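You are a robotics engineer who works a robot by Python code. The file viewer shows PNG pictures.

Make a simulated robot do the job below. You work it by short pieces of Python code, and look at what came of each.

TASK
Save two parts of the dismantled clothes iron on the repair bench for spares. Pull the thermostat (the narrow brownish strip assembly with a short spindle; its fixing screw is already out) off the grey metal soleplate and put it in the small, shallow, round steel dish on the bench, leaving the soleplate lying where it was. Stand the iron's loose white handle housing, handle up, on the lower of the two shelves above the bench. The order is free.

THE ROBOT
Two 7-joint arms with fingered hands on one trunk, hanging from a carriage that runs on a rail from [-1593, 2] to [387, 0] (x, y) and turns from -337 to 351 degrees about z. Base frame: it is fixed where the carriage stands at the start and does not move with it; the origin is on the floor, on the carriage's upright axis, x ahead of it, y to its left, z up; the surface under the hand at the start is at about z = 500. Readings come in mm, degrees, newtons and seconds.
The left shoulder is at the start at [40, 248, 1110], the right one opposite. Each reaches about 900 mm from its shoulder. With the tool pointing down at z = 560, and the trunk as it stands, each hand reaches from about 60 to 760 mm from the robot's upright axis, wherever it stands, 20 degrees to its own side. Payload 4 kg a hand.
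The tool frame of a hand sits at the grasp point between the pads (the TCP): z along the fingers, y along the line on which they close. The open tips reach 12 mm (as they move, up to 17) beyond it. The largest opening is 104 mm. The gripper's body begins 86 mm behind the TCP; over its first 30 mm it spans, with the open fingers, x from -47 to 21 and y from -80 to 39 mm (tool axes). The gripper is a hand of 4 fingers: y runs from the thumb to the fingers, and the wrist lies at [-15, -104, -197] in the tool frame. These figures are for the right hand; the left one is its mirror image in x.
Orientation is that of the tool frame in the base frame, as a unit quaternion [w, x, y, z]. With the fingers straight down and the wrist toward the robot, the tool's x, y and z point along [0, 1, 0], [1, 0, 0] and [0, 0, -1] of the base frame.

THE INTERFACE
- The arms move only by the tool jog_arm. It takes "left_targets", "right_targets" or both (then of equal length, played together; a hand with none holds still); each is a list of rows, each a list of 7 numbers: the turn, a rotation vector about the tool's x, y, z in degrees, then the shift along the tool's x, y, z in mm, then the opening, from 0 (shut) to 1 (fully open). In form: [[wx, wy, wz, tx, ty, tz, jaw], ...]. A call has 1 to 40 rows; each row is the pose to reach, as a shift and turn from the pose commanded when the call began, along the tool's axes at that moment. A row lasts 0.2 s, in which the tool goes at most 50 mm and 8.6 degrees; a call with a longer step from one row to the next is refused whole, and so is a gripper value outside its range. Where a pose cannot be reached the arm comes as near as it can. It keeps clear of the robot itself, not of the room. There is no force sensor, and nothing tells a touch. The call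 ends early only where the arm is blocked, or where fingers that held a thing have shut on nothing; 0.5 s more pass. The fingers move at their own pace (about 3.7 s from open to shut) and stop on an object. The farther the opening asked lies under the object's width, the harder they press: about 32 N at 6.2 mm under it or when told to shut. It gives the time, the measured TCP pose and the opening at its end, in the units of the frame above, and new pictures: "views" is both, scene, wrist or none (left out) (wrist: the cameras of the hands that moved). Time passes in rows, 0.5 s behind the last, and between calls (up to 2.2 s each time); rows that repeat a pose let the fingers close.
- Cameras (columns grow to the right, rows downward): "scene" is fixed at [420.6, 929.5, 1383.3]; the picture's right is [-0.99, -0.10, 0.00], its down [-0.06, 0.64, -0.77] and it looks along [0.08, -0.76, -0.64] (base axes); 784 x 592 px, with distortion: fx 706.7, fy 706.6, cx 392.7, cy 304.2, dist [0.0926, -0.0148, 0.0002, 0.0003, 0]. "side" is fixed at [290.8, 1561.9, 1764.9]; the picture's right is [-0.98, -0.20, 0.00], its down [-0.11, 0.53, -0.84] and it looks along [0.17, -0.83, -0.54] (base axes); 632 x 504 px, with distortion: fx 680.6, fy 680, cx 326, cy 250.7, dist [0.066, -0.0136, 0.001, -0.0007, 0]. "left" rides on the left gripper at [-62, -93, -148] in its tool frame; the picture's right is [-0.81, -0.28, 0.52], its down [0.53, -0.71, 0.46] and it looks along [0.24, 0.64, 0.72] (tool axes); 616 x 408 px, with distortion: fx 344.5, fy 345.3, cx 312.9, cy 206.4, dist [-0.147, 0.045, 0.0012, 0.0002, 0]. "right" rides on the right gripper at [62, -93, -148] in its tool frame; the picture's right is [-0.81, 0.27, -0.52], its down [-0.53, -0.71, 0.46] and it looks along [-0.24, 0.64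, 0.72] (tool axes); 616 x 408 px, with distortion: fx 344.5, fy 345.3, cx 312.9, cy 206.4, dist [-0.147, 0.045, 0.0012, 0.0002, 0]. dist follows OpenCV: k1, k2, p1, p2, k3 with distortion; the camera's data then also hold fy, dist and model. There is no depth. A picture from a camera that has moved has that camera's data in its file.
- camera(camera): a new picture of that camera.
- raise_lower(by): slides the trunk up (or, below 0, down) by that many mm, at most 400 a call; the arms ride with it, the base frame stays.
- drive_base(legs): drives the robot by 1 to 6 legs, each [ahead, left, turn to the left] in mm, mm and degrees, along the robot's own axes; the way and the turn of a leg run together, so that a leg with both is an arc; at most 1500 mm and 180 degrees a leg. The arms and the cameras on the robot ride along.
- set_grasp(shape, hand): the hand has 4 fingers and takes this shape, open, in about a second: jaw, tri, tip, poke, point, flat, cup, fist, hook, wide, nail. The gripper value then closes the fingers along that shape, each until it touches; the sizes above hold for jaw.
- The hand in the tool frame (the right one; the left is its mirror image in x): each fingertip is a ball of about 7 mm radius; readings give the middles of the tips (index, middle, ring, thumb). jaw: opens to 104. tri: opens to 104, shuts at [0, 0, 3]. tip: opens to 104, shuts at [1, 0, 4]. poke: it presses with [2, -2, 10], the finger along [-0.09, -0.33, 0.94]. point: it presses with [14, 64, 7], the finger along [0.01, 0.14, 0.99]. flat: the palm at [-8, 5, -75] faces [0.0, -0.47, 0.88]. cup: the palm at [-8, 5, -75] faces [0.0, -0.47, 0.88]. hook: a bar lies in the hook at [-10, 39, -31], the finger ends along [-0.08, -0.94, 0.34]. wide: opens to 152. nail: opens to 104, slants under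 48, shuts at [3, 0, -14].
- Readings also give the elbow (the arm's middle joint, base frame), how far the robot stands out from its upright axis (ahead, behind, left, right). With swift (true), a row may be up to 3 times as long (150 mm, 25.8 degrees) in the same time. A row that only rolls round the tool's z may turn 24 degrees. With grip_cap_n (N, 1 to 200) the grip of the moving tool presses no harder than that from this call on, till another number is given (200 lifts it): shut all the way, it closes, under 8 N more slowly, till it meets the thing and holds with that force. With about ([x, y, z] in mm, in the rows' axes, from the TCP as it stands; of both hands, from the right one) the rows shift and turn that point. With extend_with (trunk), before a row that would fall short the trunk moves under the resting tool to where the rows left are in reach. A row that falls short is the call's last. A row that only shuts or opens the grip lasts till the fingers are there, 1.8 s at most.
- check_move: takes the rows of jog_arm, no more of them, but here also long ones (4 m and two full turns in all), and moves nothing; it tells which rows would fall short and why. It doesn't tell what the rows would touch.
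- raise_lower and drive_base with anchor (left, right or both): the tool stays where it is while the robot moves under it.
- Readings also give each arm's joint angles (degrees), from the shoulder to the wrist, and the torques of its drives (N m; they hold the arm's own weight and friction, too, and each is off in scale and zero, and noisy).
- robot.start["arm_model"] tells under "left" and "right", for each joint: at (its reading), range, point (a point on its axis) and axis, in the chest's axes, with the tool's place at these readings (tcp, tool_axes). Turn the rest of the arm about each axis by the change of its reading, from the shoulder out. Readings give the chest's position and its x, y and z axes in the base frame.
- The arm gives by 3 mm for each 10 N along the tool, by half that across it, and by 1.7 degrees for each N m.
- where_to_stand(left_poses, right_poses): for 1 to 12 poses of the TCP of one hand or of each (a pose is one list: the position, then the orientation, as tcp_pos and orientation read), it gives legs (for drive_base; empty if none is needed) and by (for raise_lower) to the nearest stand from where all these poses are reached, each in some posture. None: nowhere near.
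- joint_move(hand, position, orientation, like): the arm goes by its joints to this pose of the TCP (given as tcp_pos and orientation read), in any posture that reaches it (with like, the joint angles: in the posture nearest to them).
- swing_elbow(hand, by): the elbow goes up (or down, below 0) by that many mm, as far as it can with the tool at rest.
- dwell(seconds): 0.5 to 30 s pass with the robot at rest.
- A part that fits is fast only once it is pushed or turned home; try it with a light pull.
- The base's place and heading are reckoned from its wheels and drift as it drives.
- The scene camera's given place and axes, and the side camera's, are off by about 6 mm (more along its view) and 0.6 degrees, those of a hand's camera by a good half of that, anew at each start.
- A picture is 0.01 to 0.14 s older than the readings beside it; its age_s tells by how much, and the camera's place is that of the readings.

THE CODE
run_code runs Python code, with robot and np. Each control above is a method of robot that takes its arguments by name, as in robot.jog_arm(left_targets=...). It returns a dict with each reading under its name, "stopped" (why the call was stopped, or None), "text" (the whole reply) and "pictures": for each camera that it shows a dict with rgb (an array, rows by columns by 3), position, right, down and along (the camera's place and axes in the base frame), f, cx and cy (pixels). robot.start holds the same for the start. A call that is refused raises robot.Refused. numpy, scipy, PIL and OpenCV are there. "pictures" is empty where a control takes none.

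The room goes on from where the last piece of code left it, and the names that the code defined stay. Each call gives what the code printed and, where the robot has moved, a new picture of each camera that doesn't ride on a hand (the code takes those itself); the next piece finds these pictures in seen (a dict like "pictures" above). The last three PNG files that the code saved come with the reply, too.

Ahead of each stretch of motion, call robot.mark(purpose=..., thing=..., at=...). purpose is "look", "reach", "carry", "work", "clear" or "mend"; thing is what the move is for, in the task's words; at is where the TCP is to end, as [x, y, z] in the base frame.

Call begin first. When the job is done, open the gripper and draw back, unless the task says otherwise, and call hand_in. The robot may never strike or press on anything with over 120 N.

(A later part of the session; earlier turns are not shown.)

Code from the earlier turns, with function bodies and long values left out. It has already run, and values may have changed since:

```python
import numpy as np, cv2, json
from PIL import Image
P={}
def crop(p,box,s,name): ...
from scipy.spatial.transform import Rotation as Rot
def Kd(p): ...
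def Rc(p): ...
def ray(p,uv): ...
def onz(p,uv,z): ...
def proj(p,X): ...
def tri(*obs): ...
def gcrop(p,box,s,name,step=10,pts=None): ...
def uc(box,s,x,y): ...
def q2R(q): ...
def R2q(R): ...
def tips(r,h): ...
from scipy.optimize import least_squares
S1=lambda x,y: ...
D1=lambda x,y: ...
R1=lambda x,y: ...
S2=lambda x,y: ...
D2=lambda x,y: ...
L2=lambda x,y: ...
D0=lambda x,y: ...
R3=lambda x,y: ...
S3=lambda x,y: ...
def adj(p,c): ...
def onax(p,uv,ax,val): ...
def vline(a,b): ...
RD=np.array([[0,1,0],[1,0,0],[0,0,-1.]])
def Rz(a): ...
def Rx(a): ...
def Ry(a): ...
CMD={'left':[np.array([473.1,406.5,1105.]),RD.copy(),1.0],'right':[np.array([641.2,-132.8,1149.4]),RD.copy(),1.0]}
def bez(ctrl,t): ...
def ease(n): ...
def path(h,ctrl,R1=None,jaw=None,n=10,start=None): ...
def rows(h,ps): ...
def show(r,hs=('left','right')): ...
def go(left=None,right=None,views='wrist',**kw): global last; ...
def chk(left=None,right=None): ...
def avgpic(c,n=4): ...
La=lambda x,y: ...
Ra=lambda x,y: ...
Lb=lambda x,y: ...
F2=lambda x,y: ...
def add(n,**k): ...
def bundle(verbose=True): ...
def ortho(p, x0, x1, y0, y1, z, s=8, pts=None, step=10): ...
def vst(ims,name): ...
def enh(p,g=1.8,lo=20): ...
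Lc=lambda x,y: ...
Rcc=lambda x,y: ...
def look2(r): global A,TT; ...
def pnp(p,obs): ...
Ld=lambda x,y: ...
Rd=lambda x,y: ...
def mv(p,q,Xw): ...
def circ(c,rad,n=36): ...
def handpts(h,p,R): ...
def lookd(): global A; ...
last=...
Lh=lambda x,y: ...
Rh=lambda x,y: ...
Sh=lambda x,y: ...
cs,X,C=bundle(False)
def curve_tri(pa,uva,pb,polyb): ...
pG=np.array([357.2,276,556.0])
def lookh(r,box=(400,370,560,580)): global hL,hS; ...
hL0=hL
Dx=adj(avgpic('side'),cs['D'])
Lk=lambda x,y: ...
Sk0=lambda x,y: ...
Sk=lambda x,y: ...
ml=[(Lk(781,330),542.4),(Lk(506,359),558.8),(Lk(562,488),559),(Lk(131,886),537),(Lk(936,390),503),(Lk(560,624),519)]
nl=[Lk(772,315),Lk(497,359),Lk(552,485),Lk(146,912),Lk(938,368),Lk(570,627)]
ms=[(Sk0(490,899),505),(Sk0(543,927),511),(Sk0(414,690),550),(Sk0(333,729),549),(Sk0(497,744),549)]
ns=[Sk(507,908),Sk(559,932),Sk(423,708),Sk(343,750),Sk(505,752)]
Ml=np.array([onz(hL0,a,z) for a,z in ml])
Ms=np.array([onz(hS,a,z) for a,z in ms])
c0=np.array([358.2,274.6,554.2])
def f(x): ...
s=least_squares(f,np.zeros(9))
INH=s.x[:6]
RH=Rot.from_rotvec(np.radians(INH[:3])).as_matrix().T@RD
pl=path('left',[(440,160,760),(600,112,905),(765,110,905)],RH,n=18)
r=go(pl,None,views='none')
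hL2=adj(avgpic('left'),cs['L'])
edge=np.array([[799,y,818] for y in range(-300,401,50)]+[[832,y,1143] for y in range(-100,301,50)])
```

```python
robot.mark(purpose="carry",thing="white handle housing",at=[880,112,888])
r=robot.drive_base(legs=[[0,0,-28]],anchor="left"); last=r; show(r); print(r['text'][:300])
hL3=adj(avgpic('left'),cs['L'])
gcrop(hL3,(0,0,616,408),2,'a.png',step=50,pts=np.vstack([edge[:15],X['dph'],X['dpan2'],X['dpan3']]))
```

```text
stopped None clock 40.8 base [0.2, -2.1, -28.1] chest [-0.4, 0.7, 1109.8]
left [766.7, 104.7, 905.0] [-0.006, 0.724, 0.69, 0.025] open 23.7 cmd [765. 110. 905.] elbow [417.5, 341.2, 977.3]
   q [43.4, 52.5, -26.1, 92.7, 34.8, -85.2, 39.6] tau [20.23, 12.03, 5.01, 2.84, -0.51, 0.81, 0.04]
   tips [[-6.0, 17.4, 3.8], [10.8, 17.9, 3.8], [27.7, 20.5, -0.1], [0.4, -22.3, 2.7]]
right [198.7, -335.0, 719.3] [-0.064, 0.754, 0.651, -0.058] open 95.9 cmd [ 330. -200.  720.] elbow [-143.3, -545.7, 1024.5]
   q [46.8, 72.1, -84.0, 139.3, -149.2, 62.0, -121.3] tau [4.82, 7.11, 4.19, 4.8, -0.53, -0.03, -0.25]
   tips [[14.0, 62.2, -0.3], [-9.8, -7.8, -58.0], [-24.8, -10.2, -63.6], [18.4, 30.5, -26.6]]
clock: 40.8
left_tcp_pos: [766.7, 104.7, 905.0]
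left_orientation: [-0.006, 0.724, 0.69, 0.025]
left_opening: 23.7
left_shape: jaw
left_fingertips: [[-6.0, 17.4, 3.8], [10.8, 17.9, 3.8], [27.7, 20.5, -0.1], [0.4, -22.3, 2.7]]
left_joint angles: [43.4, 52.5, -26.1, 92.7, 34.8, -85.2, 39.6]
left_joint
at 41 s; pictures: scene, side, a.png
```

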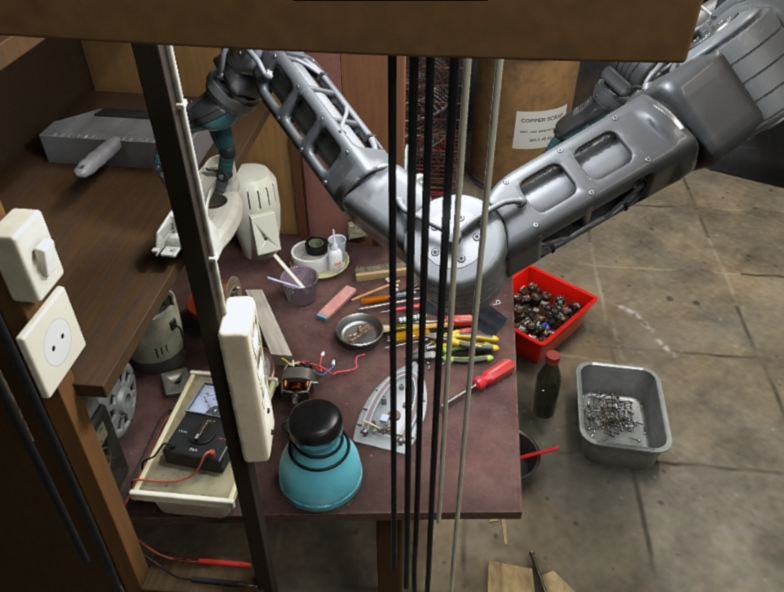

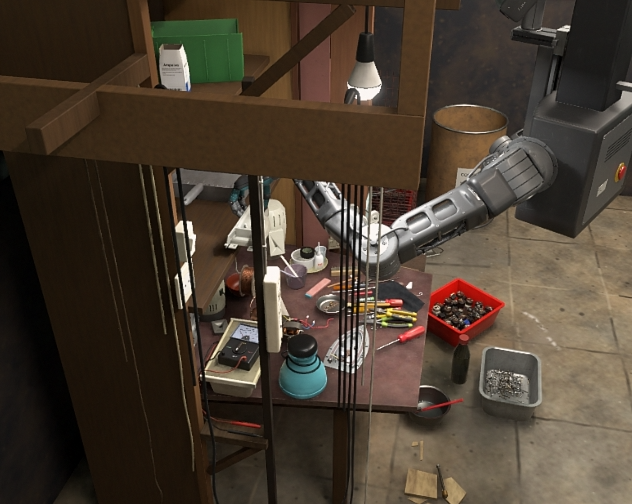

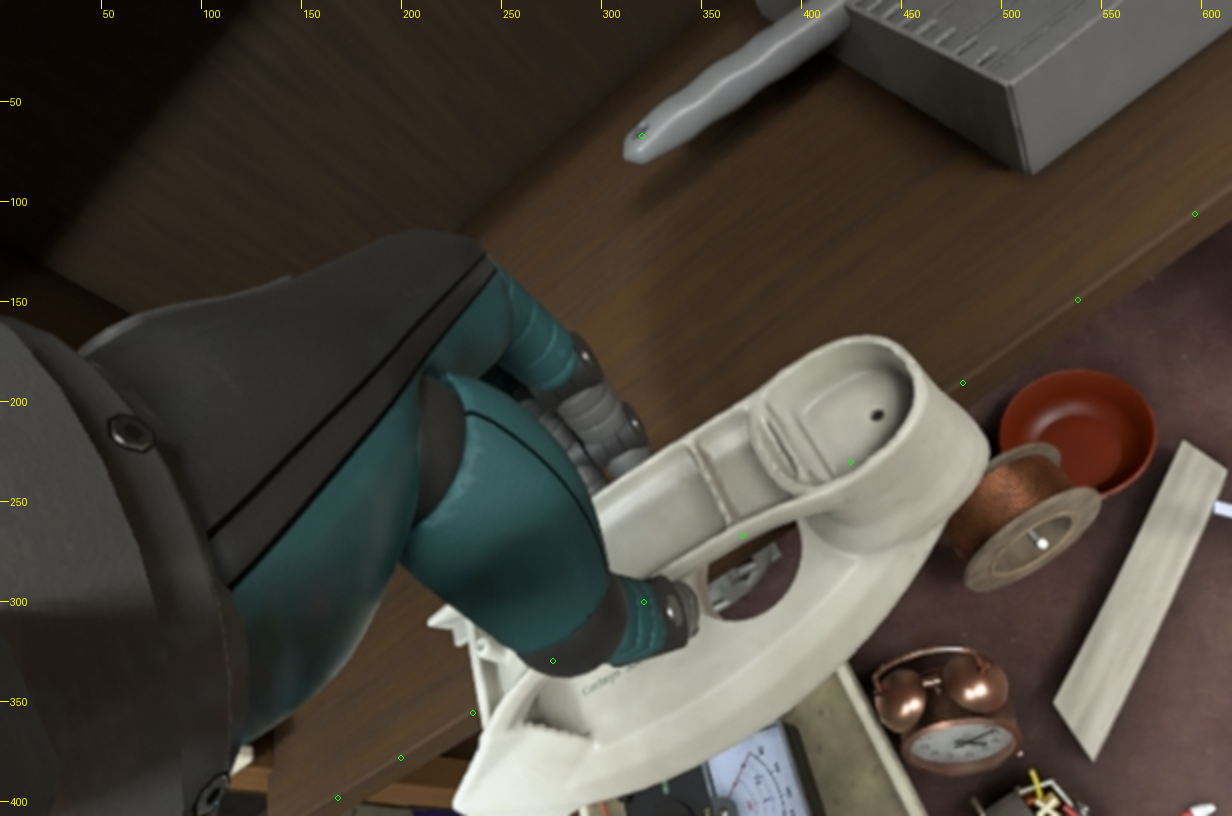

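```python
CMD['left'][0]=np.array([766.2,105.5,905.]); CMD['left'][1]=Rz(-0.3)@RH
print('dustpan foot',tri((hL2,F2(1041,168)),(C['D'],D1(410,166))),X['shelfc'],X['dpan3'])
pS=np.array([882,122,885.])
pl=path('left',[(860,120,905),pS],RH,n=8)
c=chk(pl+[(pS-[0,0,18],RH,0)])
if 'every row' in c['text']:
    robot.mark(purpose="carry",thing="white handle housing",at=[882,122,871])
    r=go(pl,None,views='none')
    hL4=adj(avgpic('left'),cs['L']); hS4=adj(avgpic('scene'),cs['S'])
    gcrop(hL4,(0,0,616,408),2,'a.png',step=50,pts=np.vstack([edge[:15],X['dph']]))
    gcrop(enh(hS4,1.4,5),(40,100,240,330),5,'b.png',step=20)
```

```text
dustpan foot (array([854.6, -77.7, 822.6]), [0.5, 0.5]) [799.3  405.89 818.14] [ 855.82 -283.43  822.15]
every row is in reach
left fingertips at the last pose, as now bent (base frame): [[900.0, 114.0, 863.0], [901.0, 131.0, 863.0], [905.0, 147.0, 868.0], [861.0, 121.0, 863.0]]
stopped None clock 42.8 base [0.2, -2.1, -28.1] chest [-0.4, 0.6, 1109.8]
left [881.5, 119.8, 883.6] [-0.007, 0.724, 0.689, 0.025] open 23.1 cmd [882. 122. 885.] elbow [452.0, 265.0, 1000.1]
   q [59.5, 40.6, -30.2, 56.9, 31.2, -71.2, 23.0] tau [25.4, 8.95, 3.37, 4.21, -0.4, 0.92, 0.07]
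   tips [[-6.0, 17.4, 3.8], [10.8, 17.9, 3.8], [27.2, 20.8, -0.2], [0.4, -22.3, 2.7]]
at 43 s; pictures: scene, side, a.png, b.png
```

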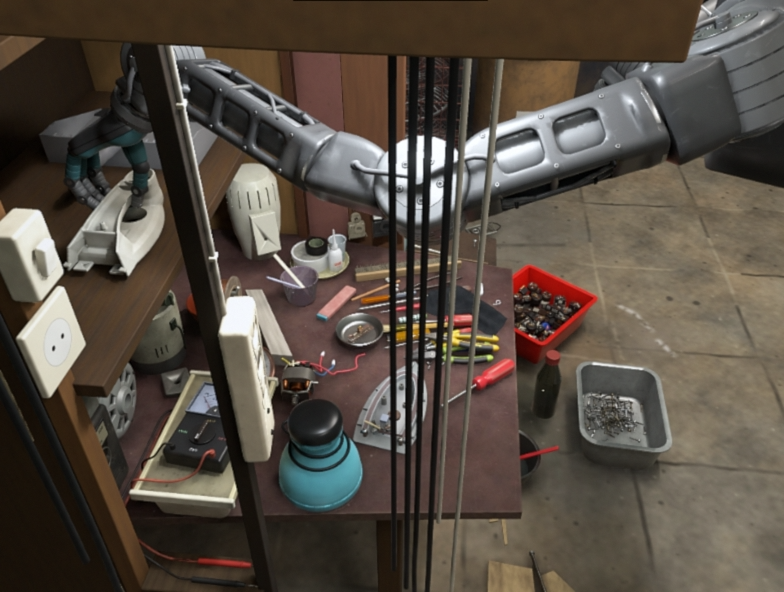

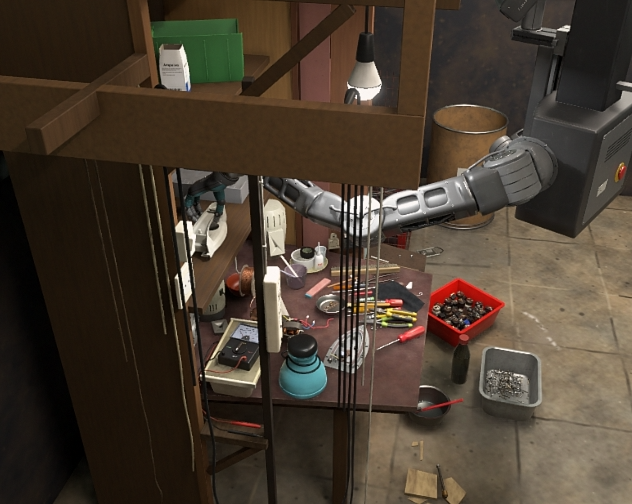

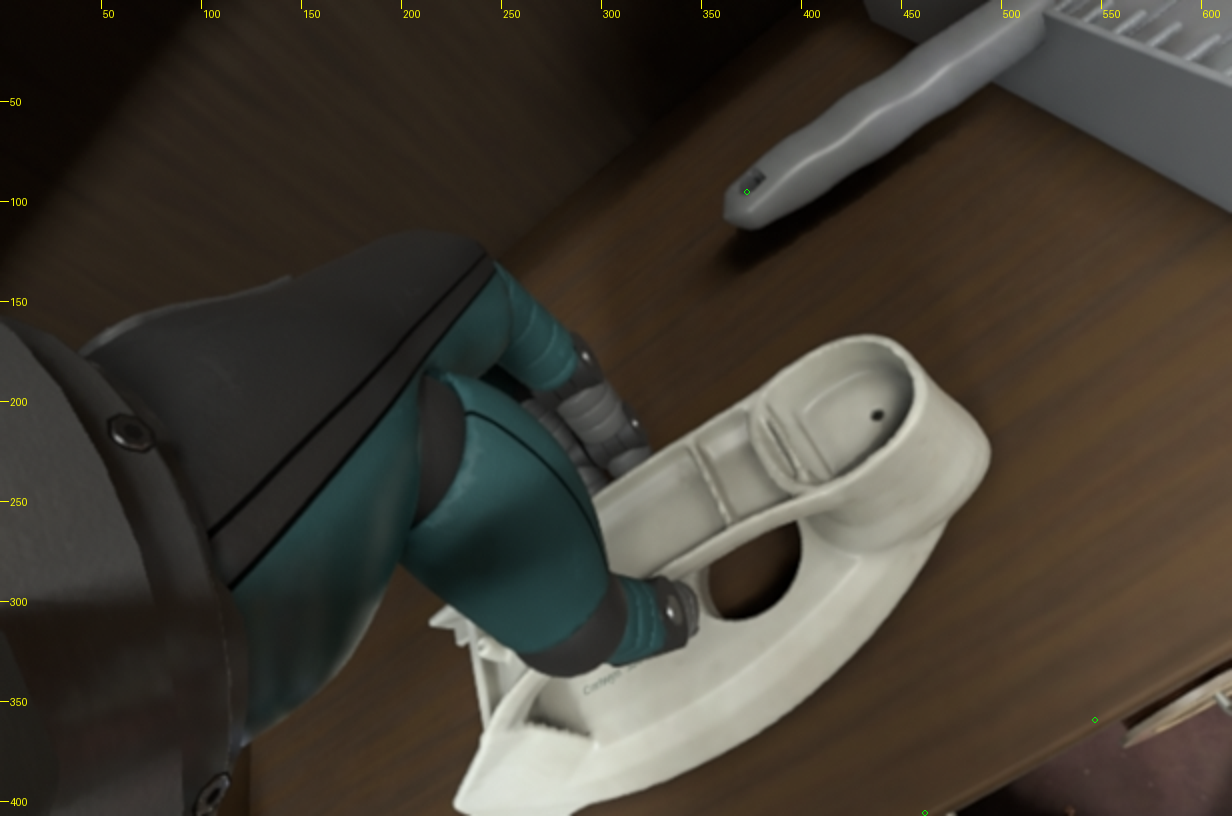

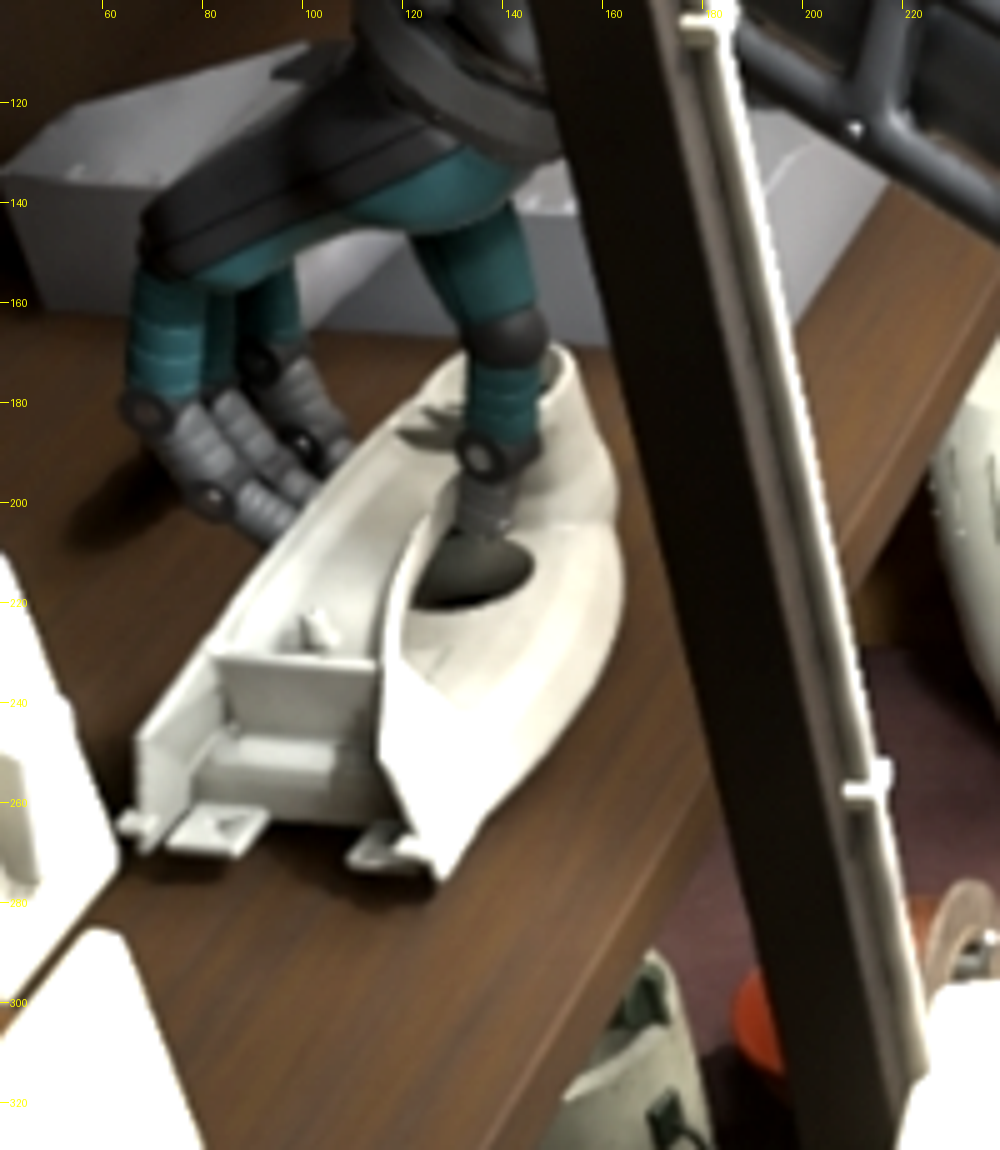

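```python
pP=np.array([882,122,871.])
r=go(path('left',[pP],n=4),None,views='none')
hL5=adj(avgpic('left'),cs['L']); hS5=adj(avgpic('scene'),cs['S'])
gcrop(hL5,(0,0,616,408),2,'a.png',step=50,pts=np.vstack([edge[:15],X['dph']]))
gcrop(enh(hS5,1.4,5),(40,100,240,330),5,'b.png',step=20)
```

```text
stopped None clock 44.0 base [0.2, -2.1, -28.1] chest [-0.1, 0.7, 1109.9]
left [884.8, 120.4, 872.7] [-0.004, 0.721, 0.692, 0.025] open 23.1 cmd [882. 122. 871.] elbow [451.0, 264.4, 999.8]
   q [58.8, 40.1, -30.2, 55.9, 30.7, -69.8, 23.6] tau [20.71, 6.54, 2.29, 2.4, -0.27, 0.58, -0.05]
   tips [[-6.0, 17.4, 3.8], [10.9, 16.8, 4.1], [27.2, 20.8, -0.2], [0.4, -22.3, 2.7]]
at 44 s; pictures: scene, side, a.png, b.png
```

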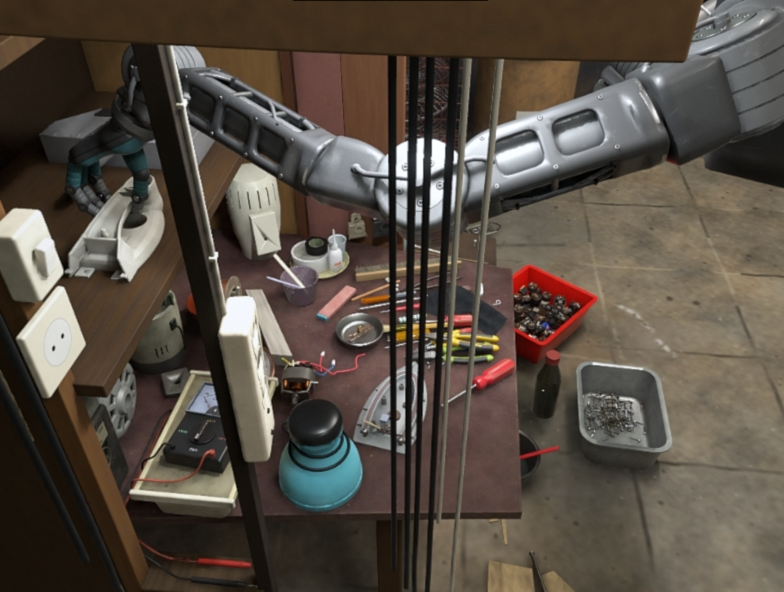

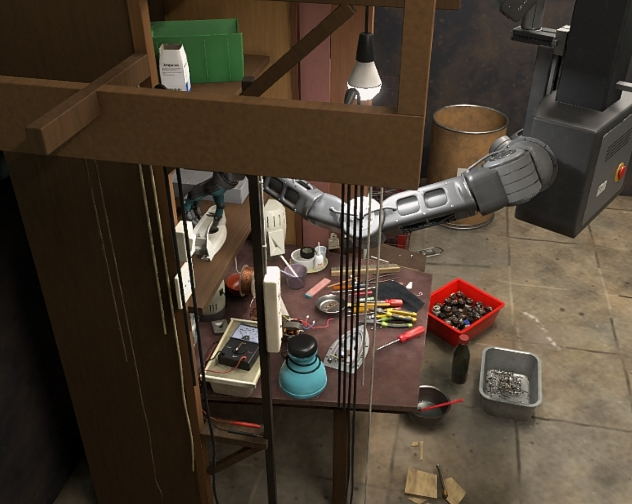

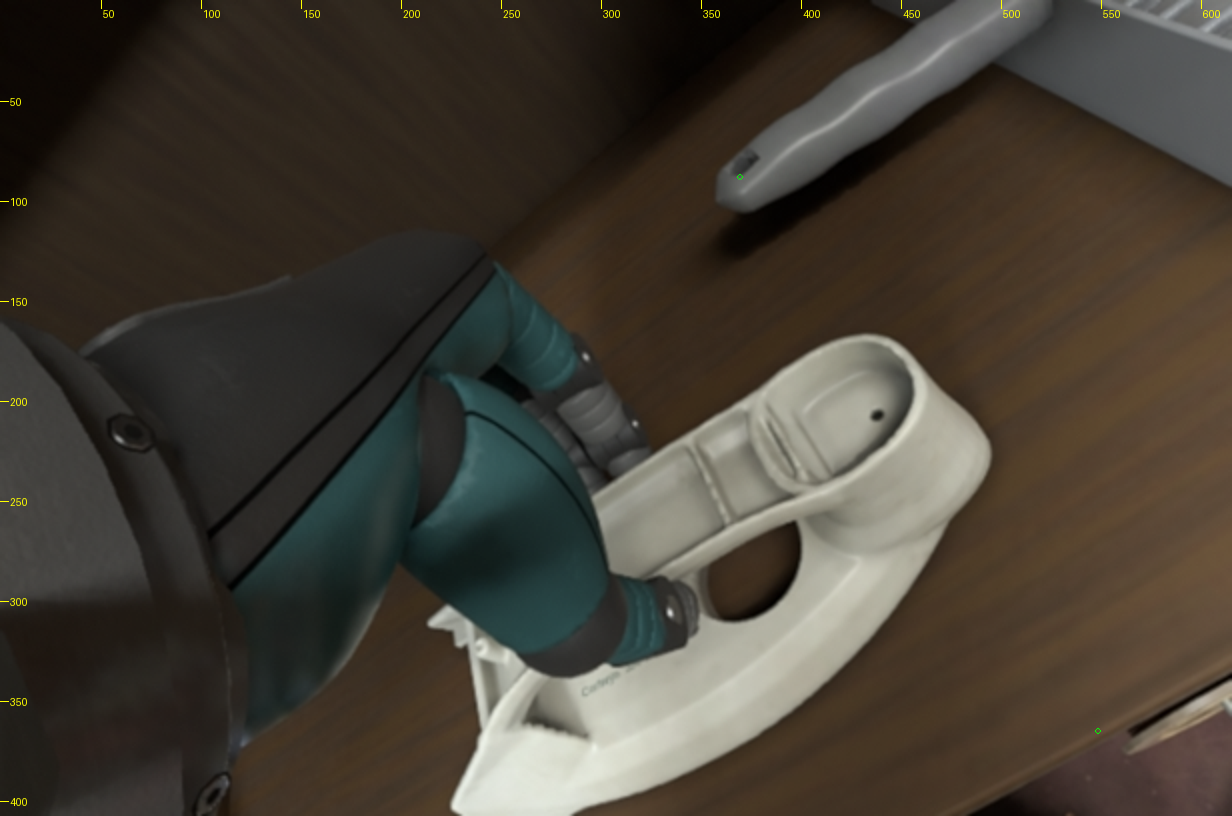

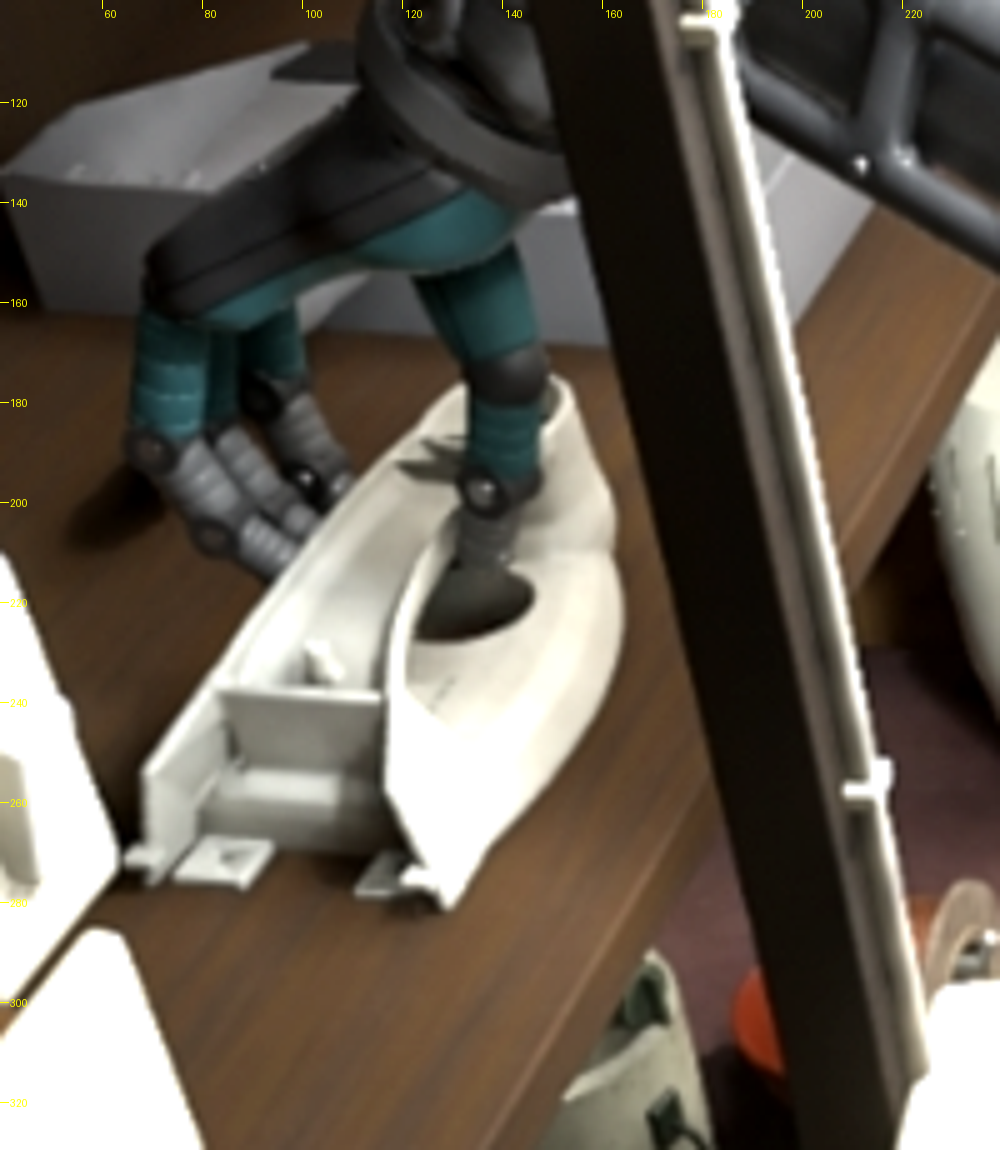

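```python
robot.mark(purpose="clear",thing="white handle housing",at=[715,80,920])
pl=[(pP,RH,0.55)]+[(np.array(p,float),RH,j) for p,j in [((882,122,877),.57),((882,122,890),.6),((880,122,903),.63),((871,121,911),.68),((852,119,915),.73),((822,112,918),.78),((786,102,920),.84),((752,92,920),.9),((727,84,920),.95),((715,80,920),1.)]]
r=go(pl,None,views='none')
hL6=adj(avgpic('left'),cs['L']); hS6=adj(avgpic('scene'),cs['S']); hD6=adj(avgpic('side'),cs['D'])
gcrop(hL6,(0,0,616,408),2,'a.png',step=50,pts=np.vstack([edge[:15],X['dph']]))
gcrop(enh(hS6,1.2,5),(40,100,560,530),2.4,'b.png',step=40)
a=P['scene']['rgb'].astype(float);b=hS6['rgb'].astype(float); b*=np.median(a)/np.median(b)
Image.fromarray(np.clip(np.abs(a-b)*3,0,255).astype(np.uint8)).resize((1176,888)).save('c.png')
```

```text
stopped None clock 47.6 base [0.2, -2.1, -28.1] chest [0.1, 0.6, 1109.3]
left [713.6, 80.7, 921.3] [-0.005, 0.721, 0.693, 0.025] open 103.7 cmd [715.  80. 920.] elbow [412.6, 346.7, 974.1]
   q [41.2, 53.2, -25.2, 103.9, 34.5, -92.8, 46.1] tau [18.94, 10.01, 4.84, 2.07, -0.36, 0.48, -0.05]
   tips [[-5.9, 58.3, 2.9], [11.9, 59.3, 3.5], [28.0, 60.4, 0.7], [-0.7, -59.7, 1.5]]
at 48 s; pictures: scene, side, a.png, b.png, c.png
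```

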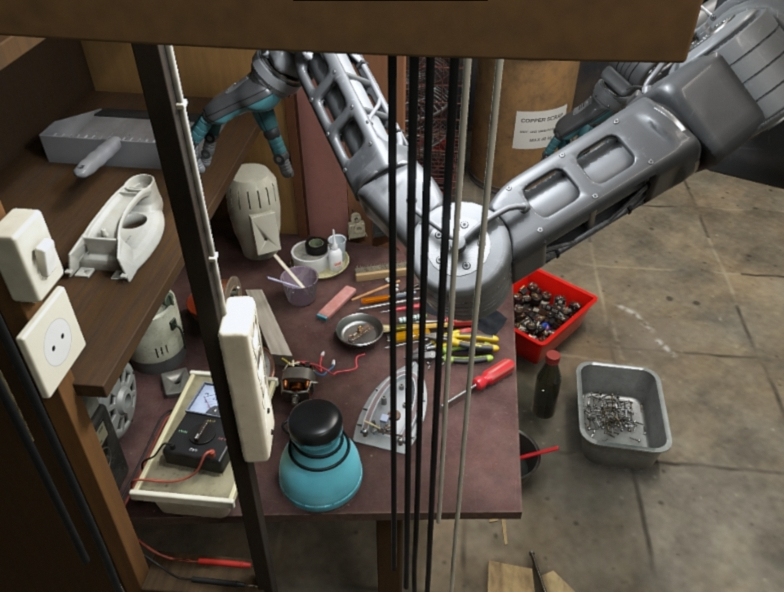

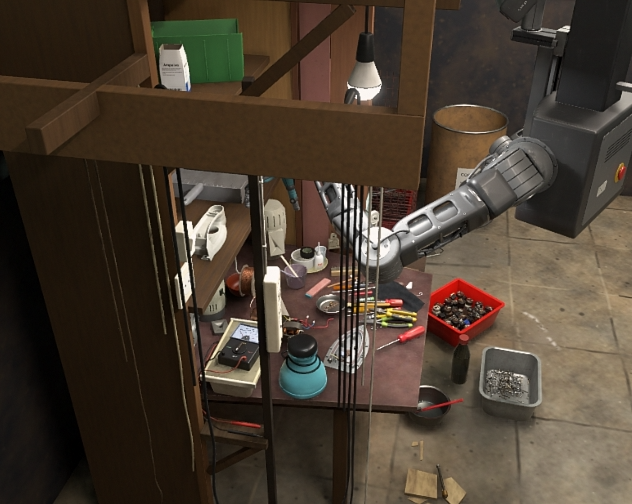

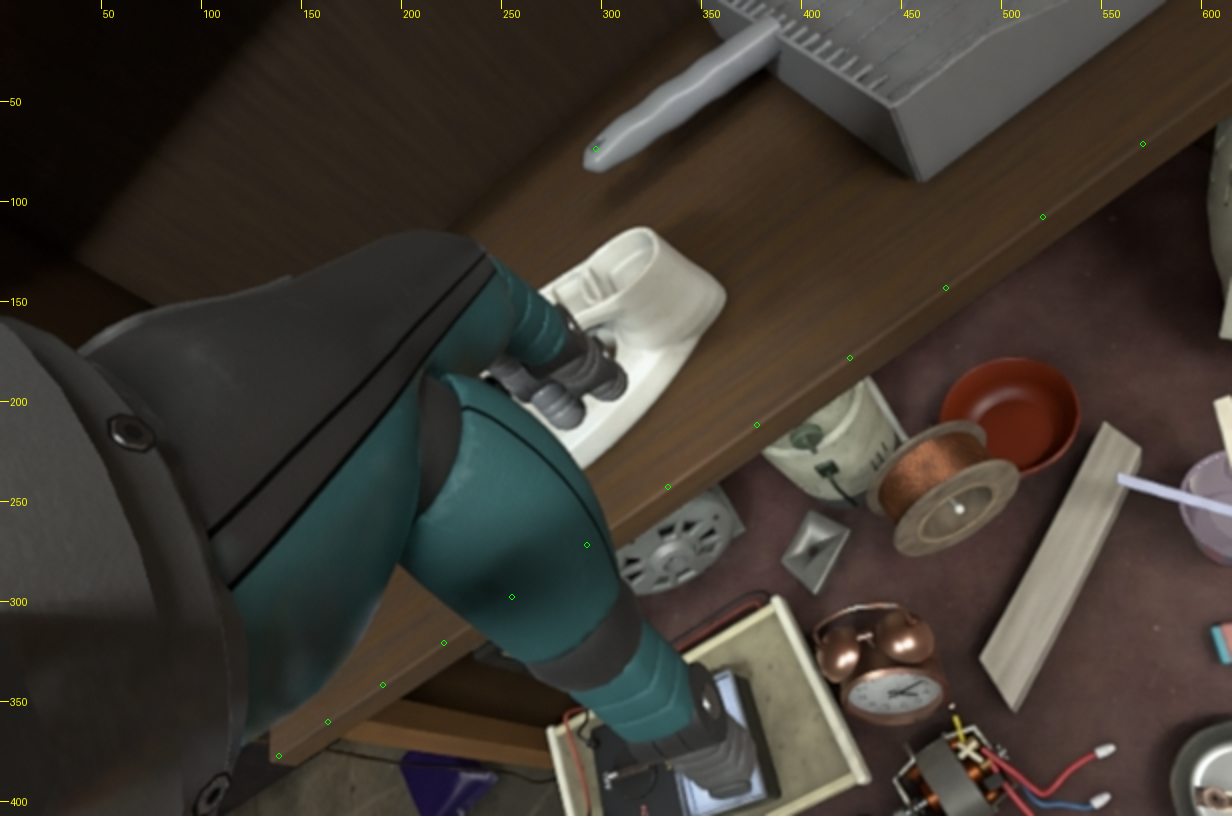

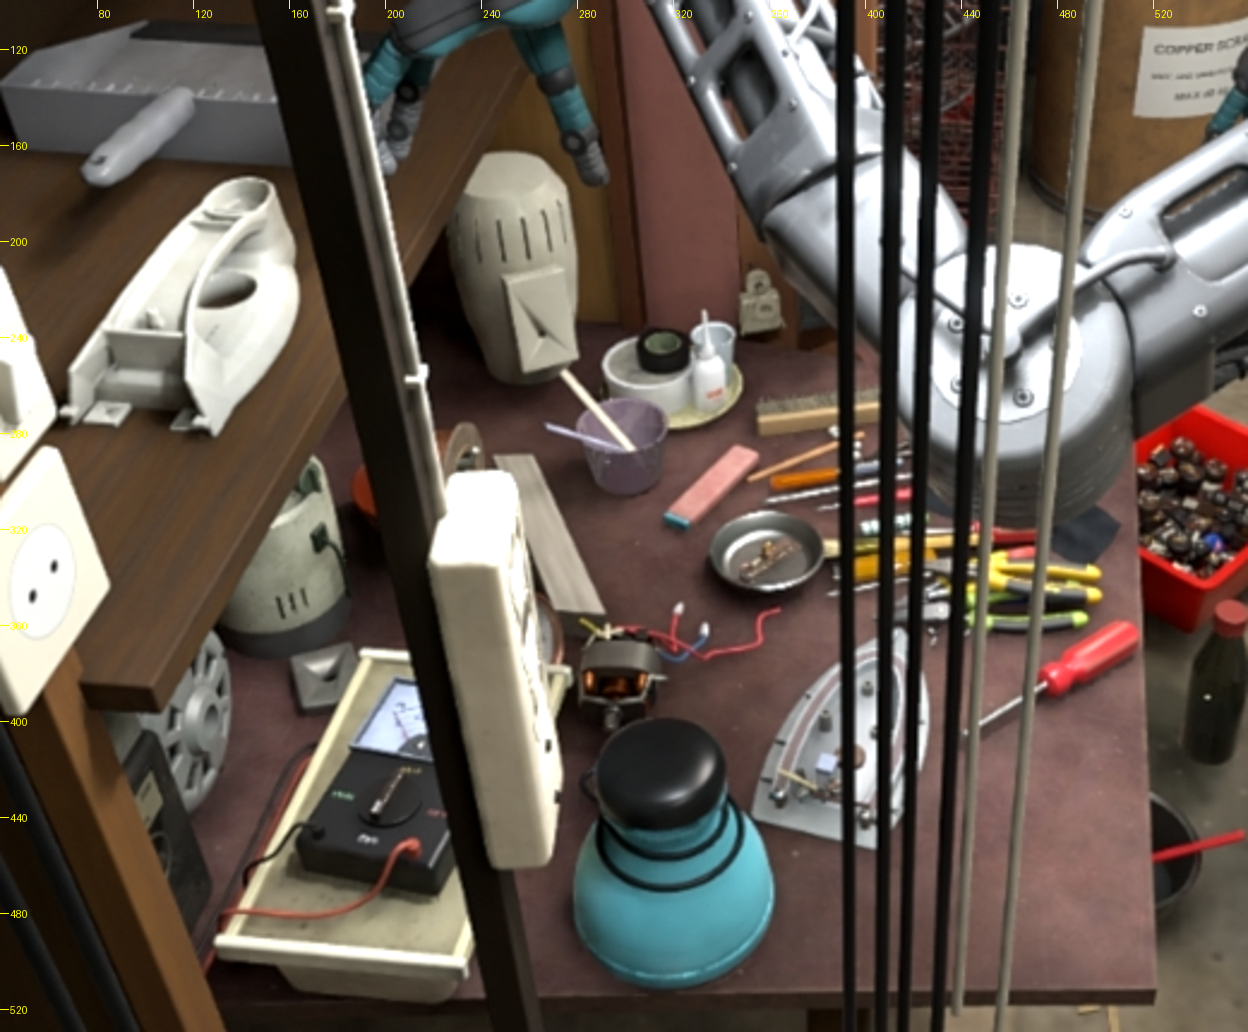

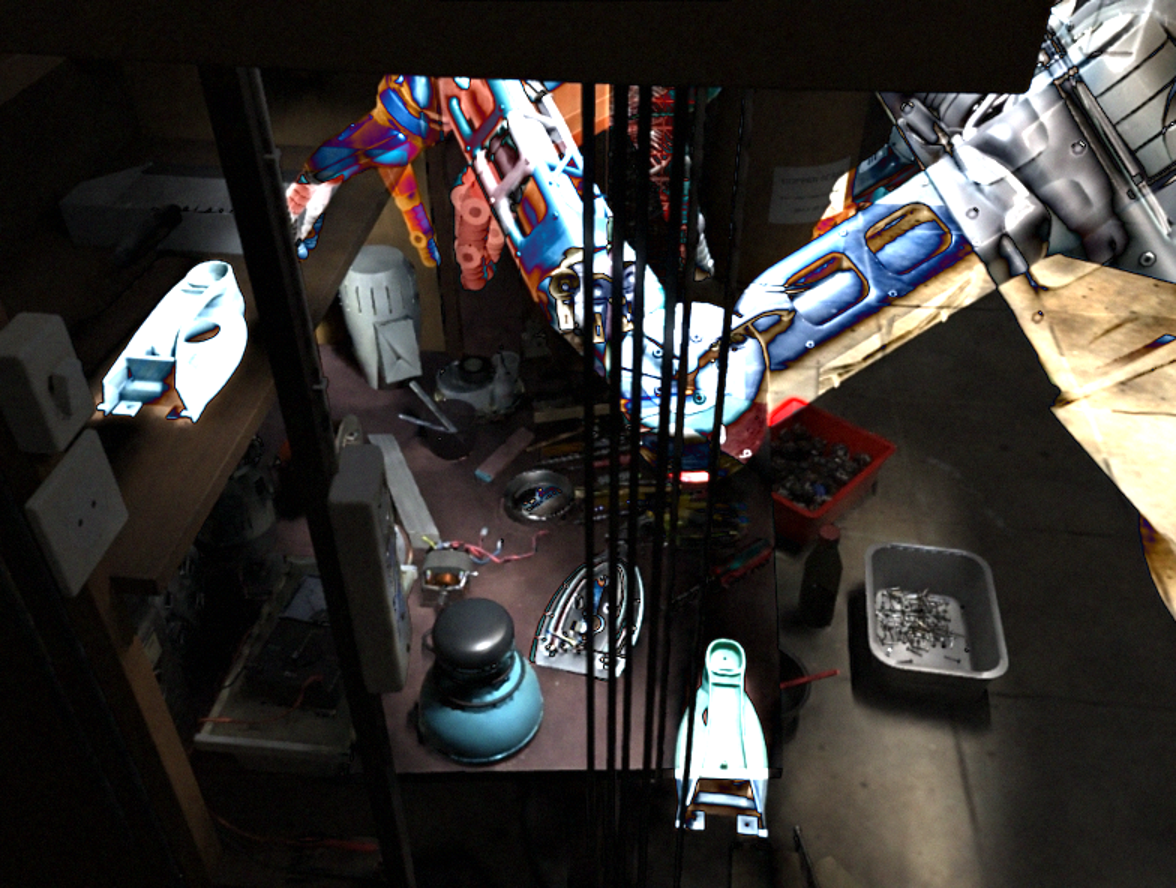

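Request:
hand_in()

```text
Handed in.
```

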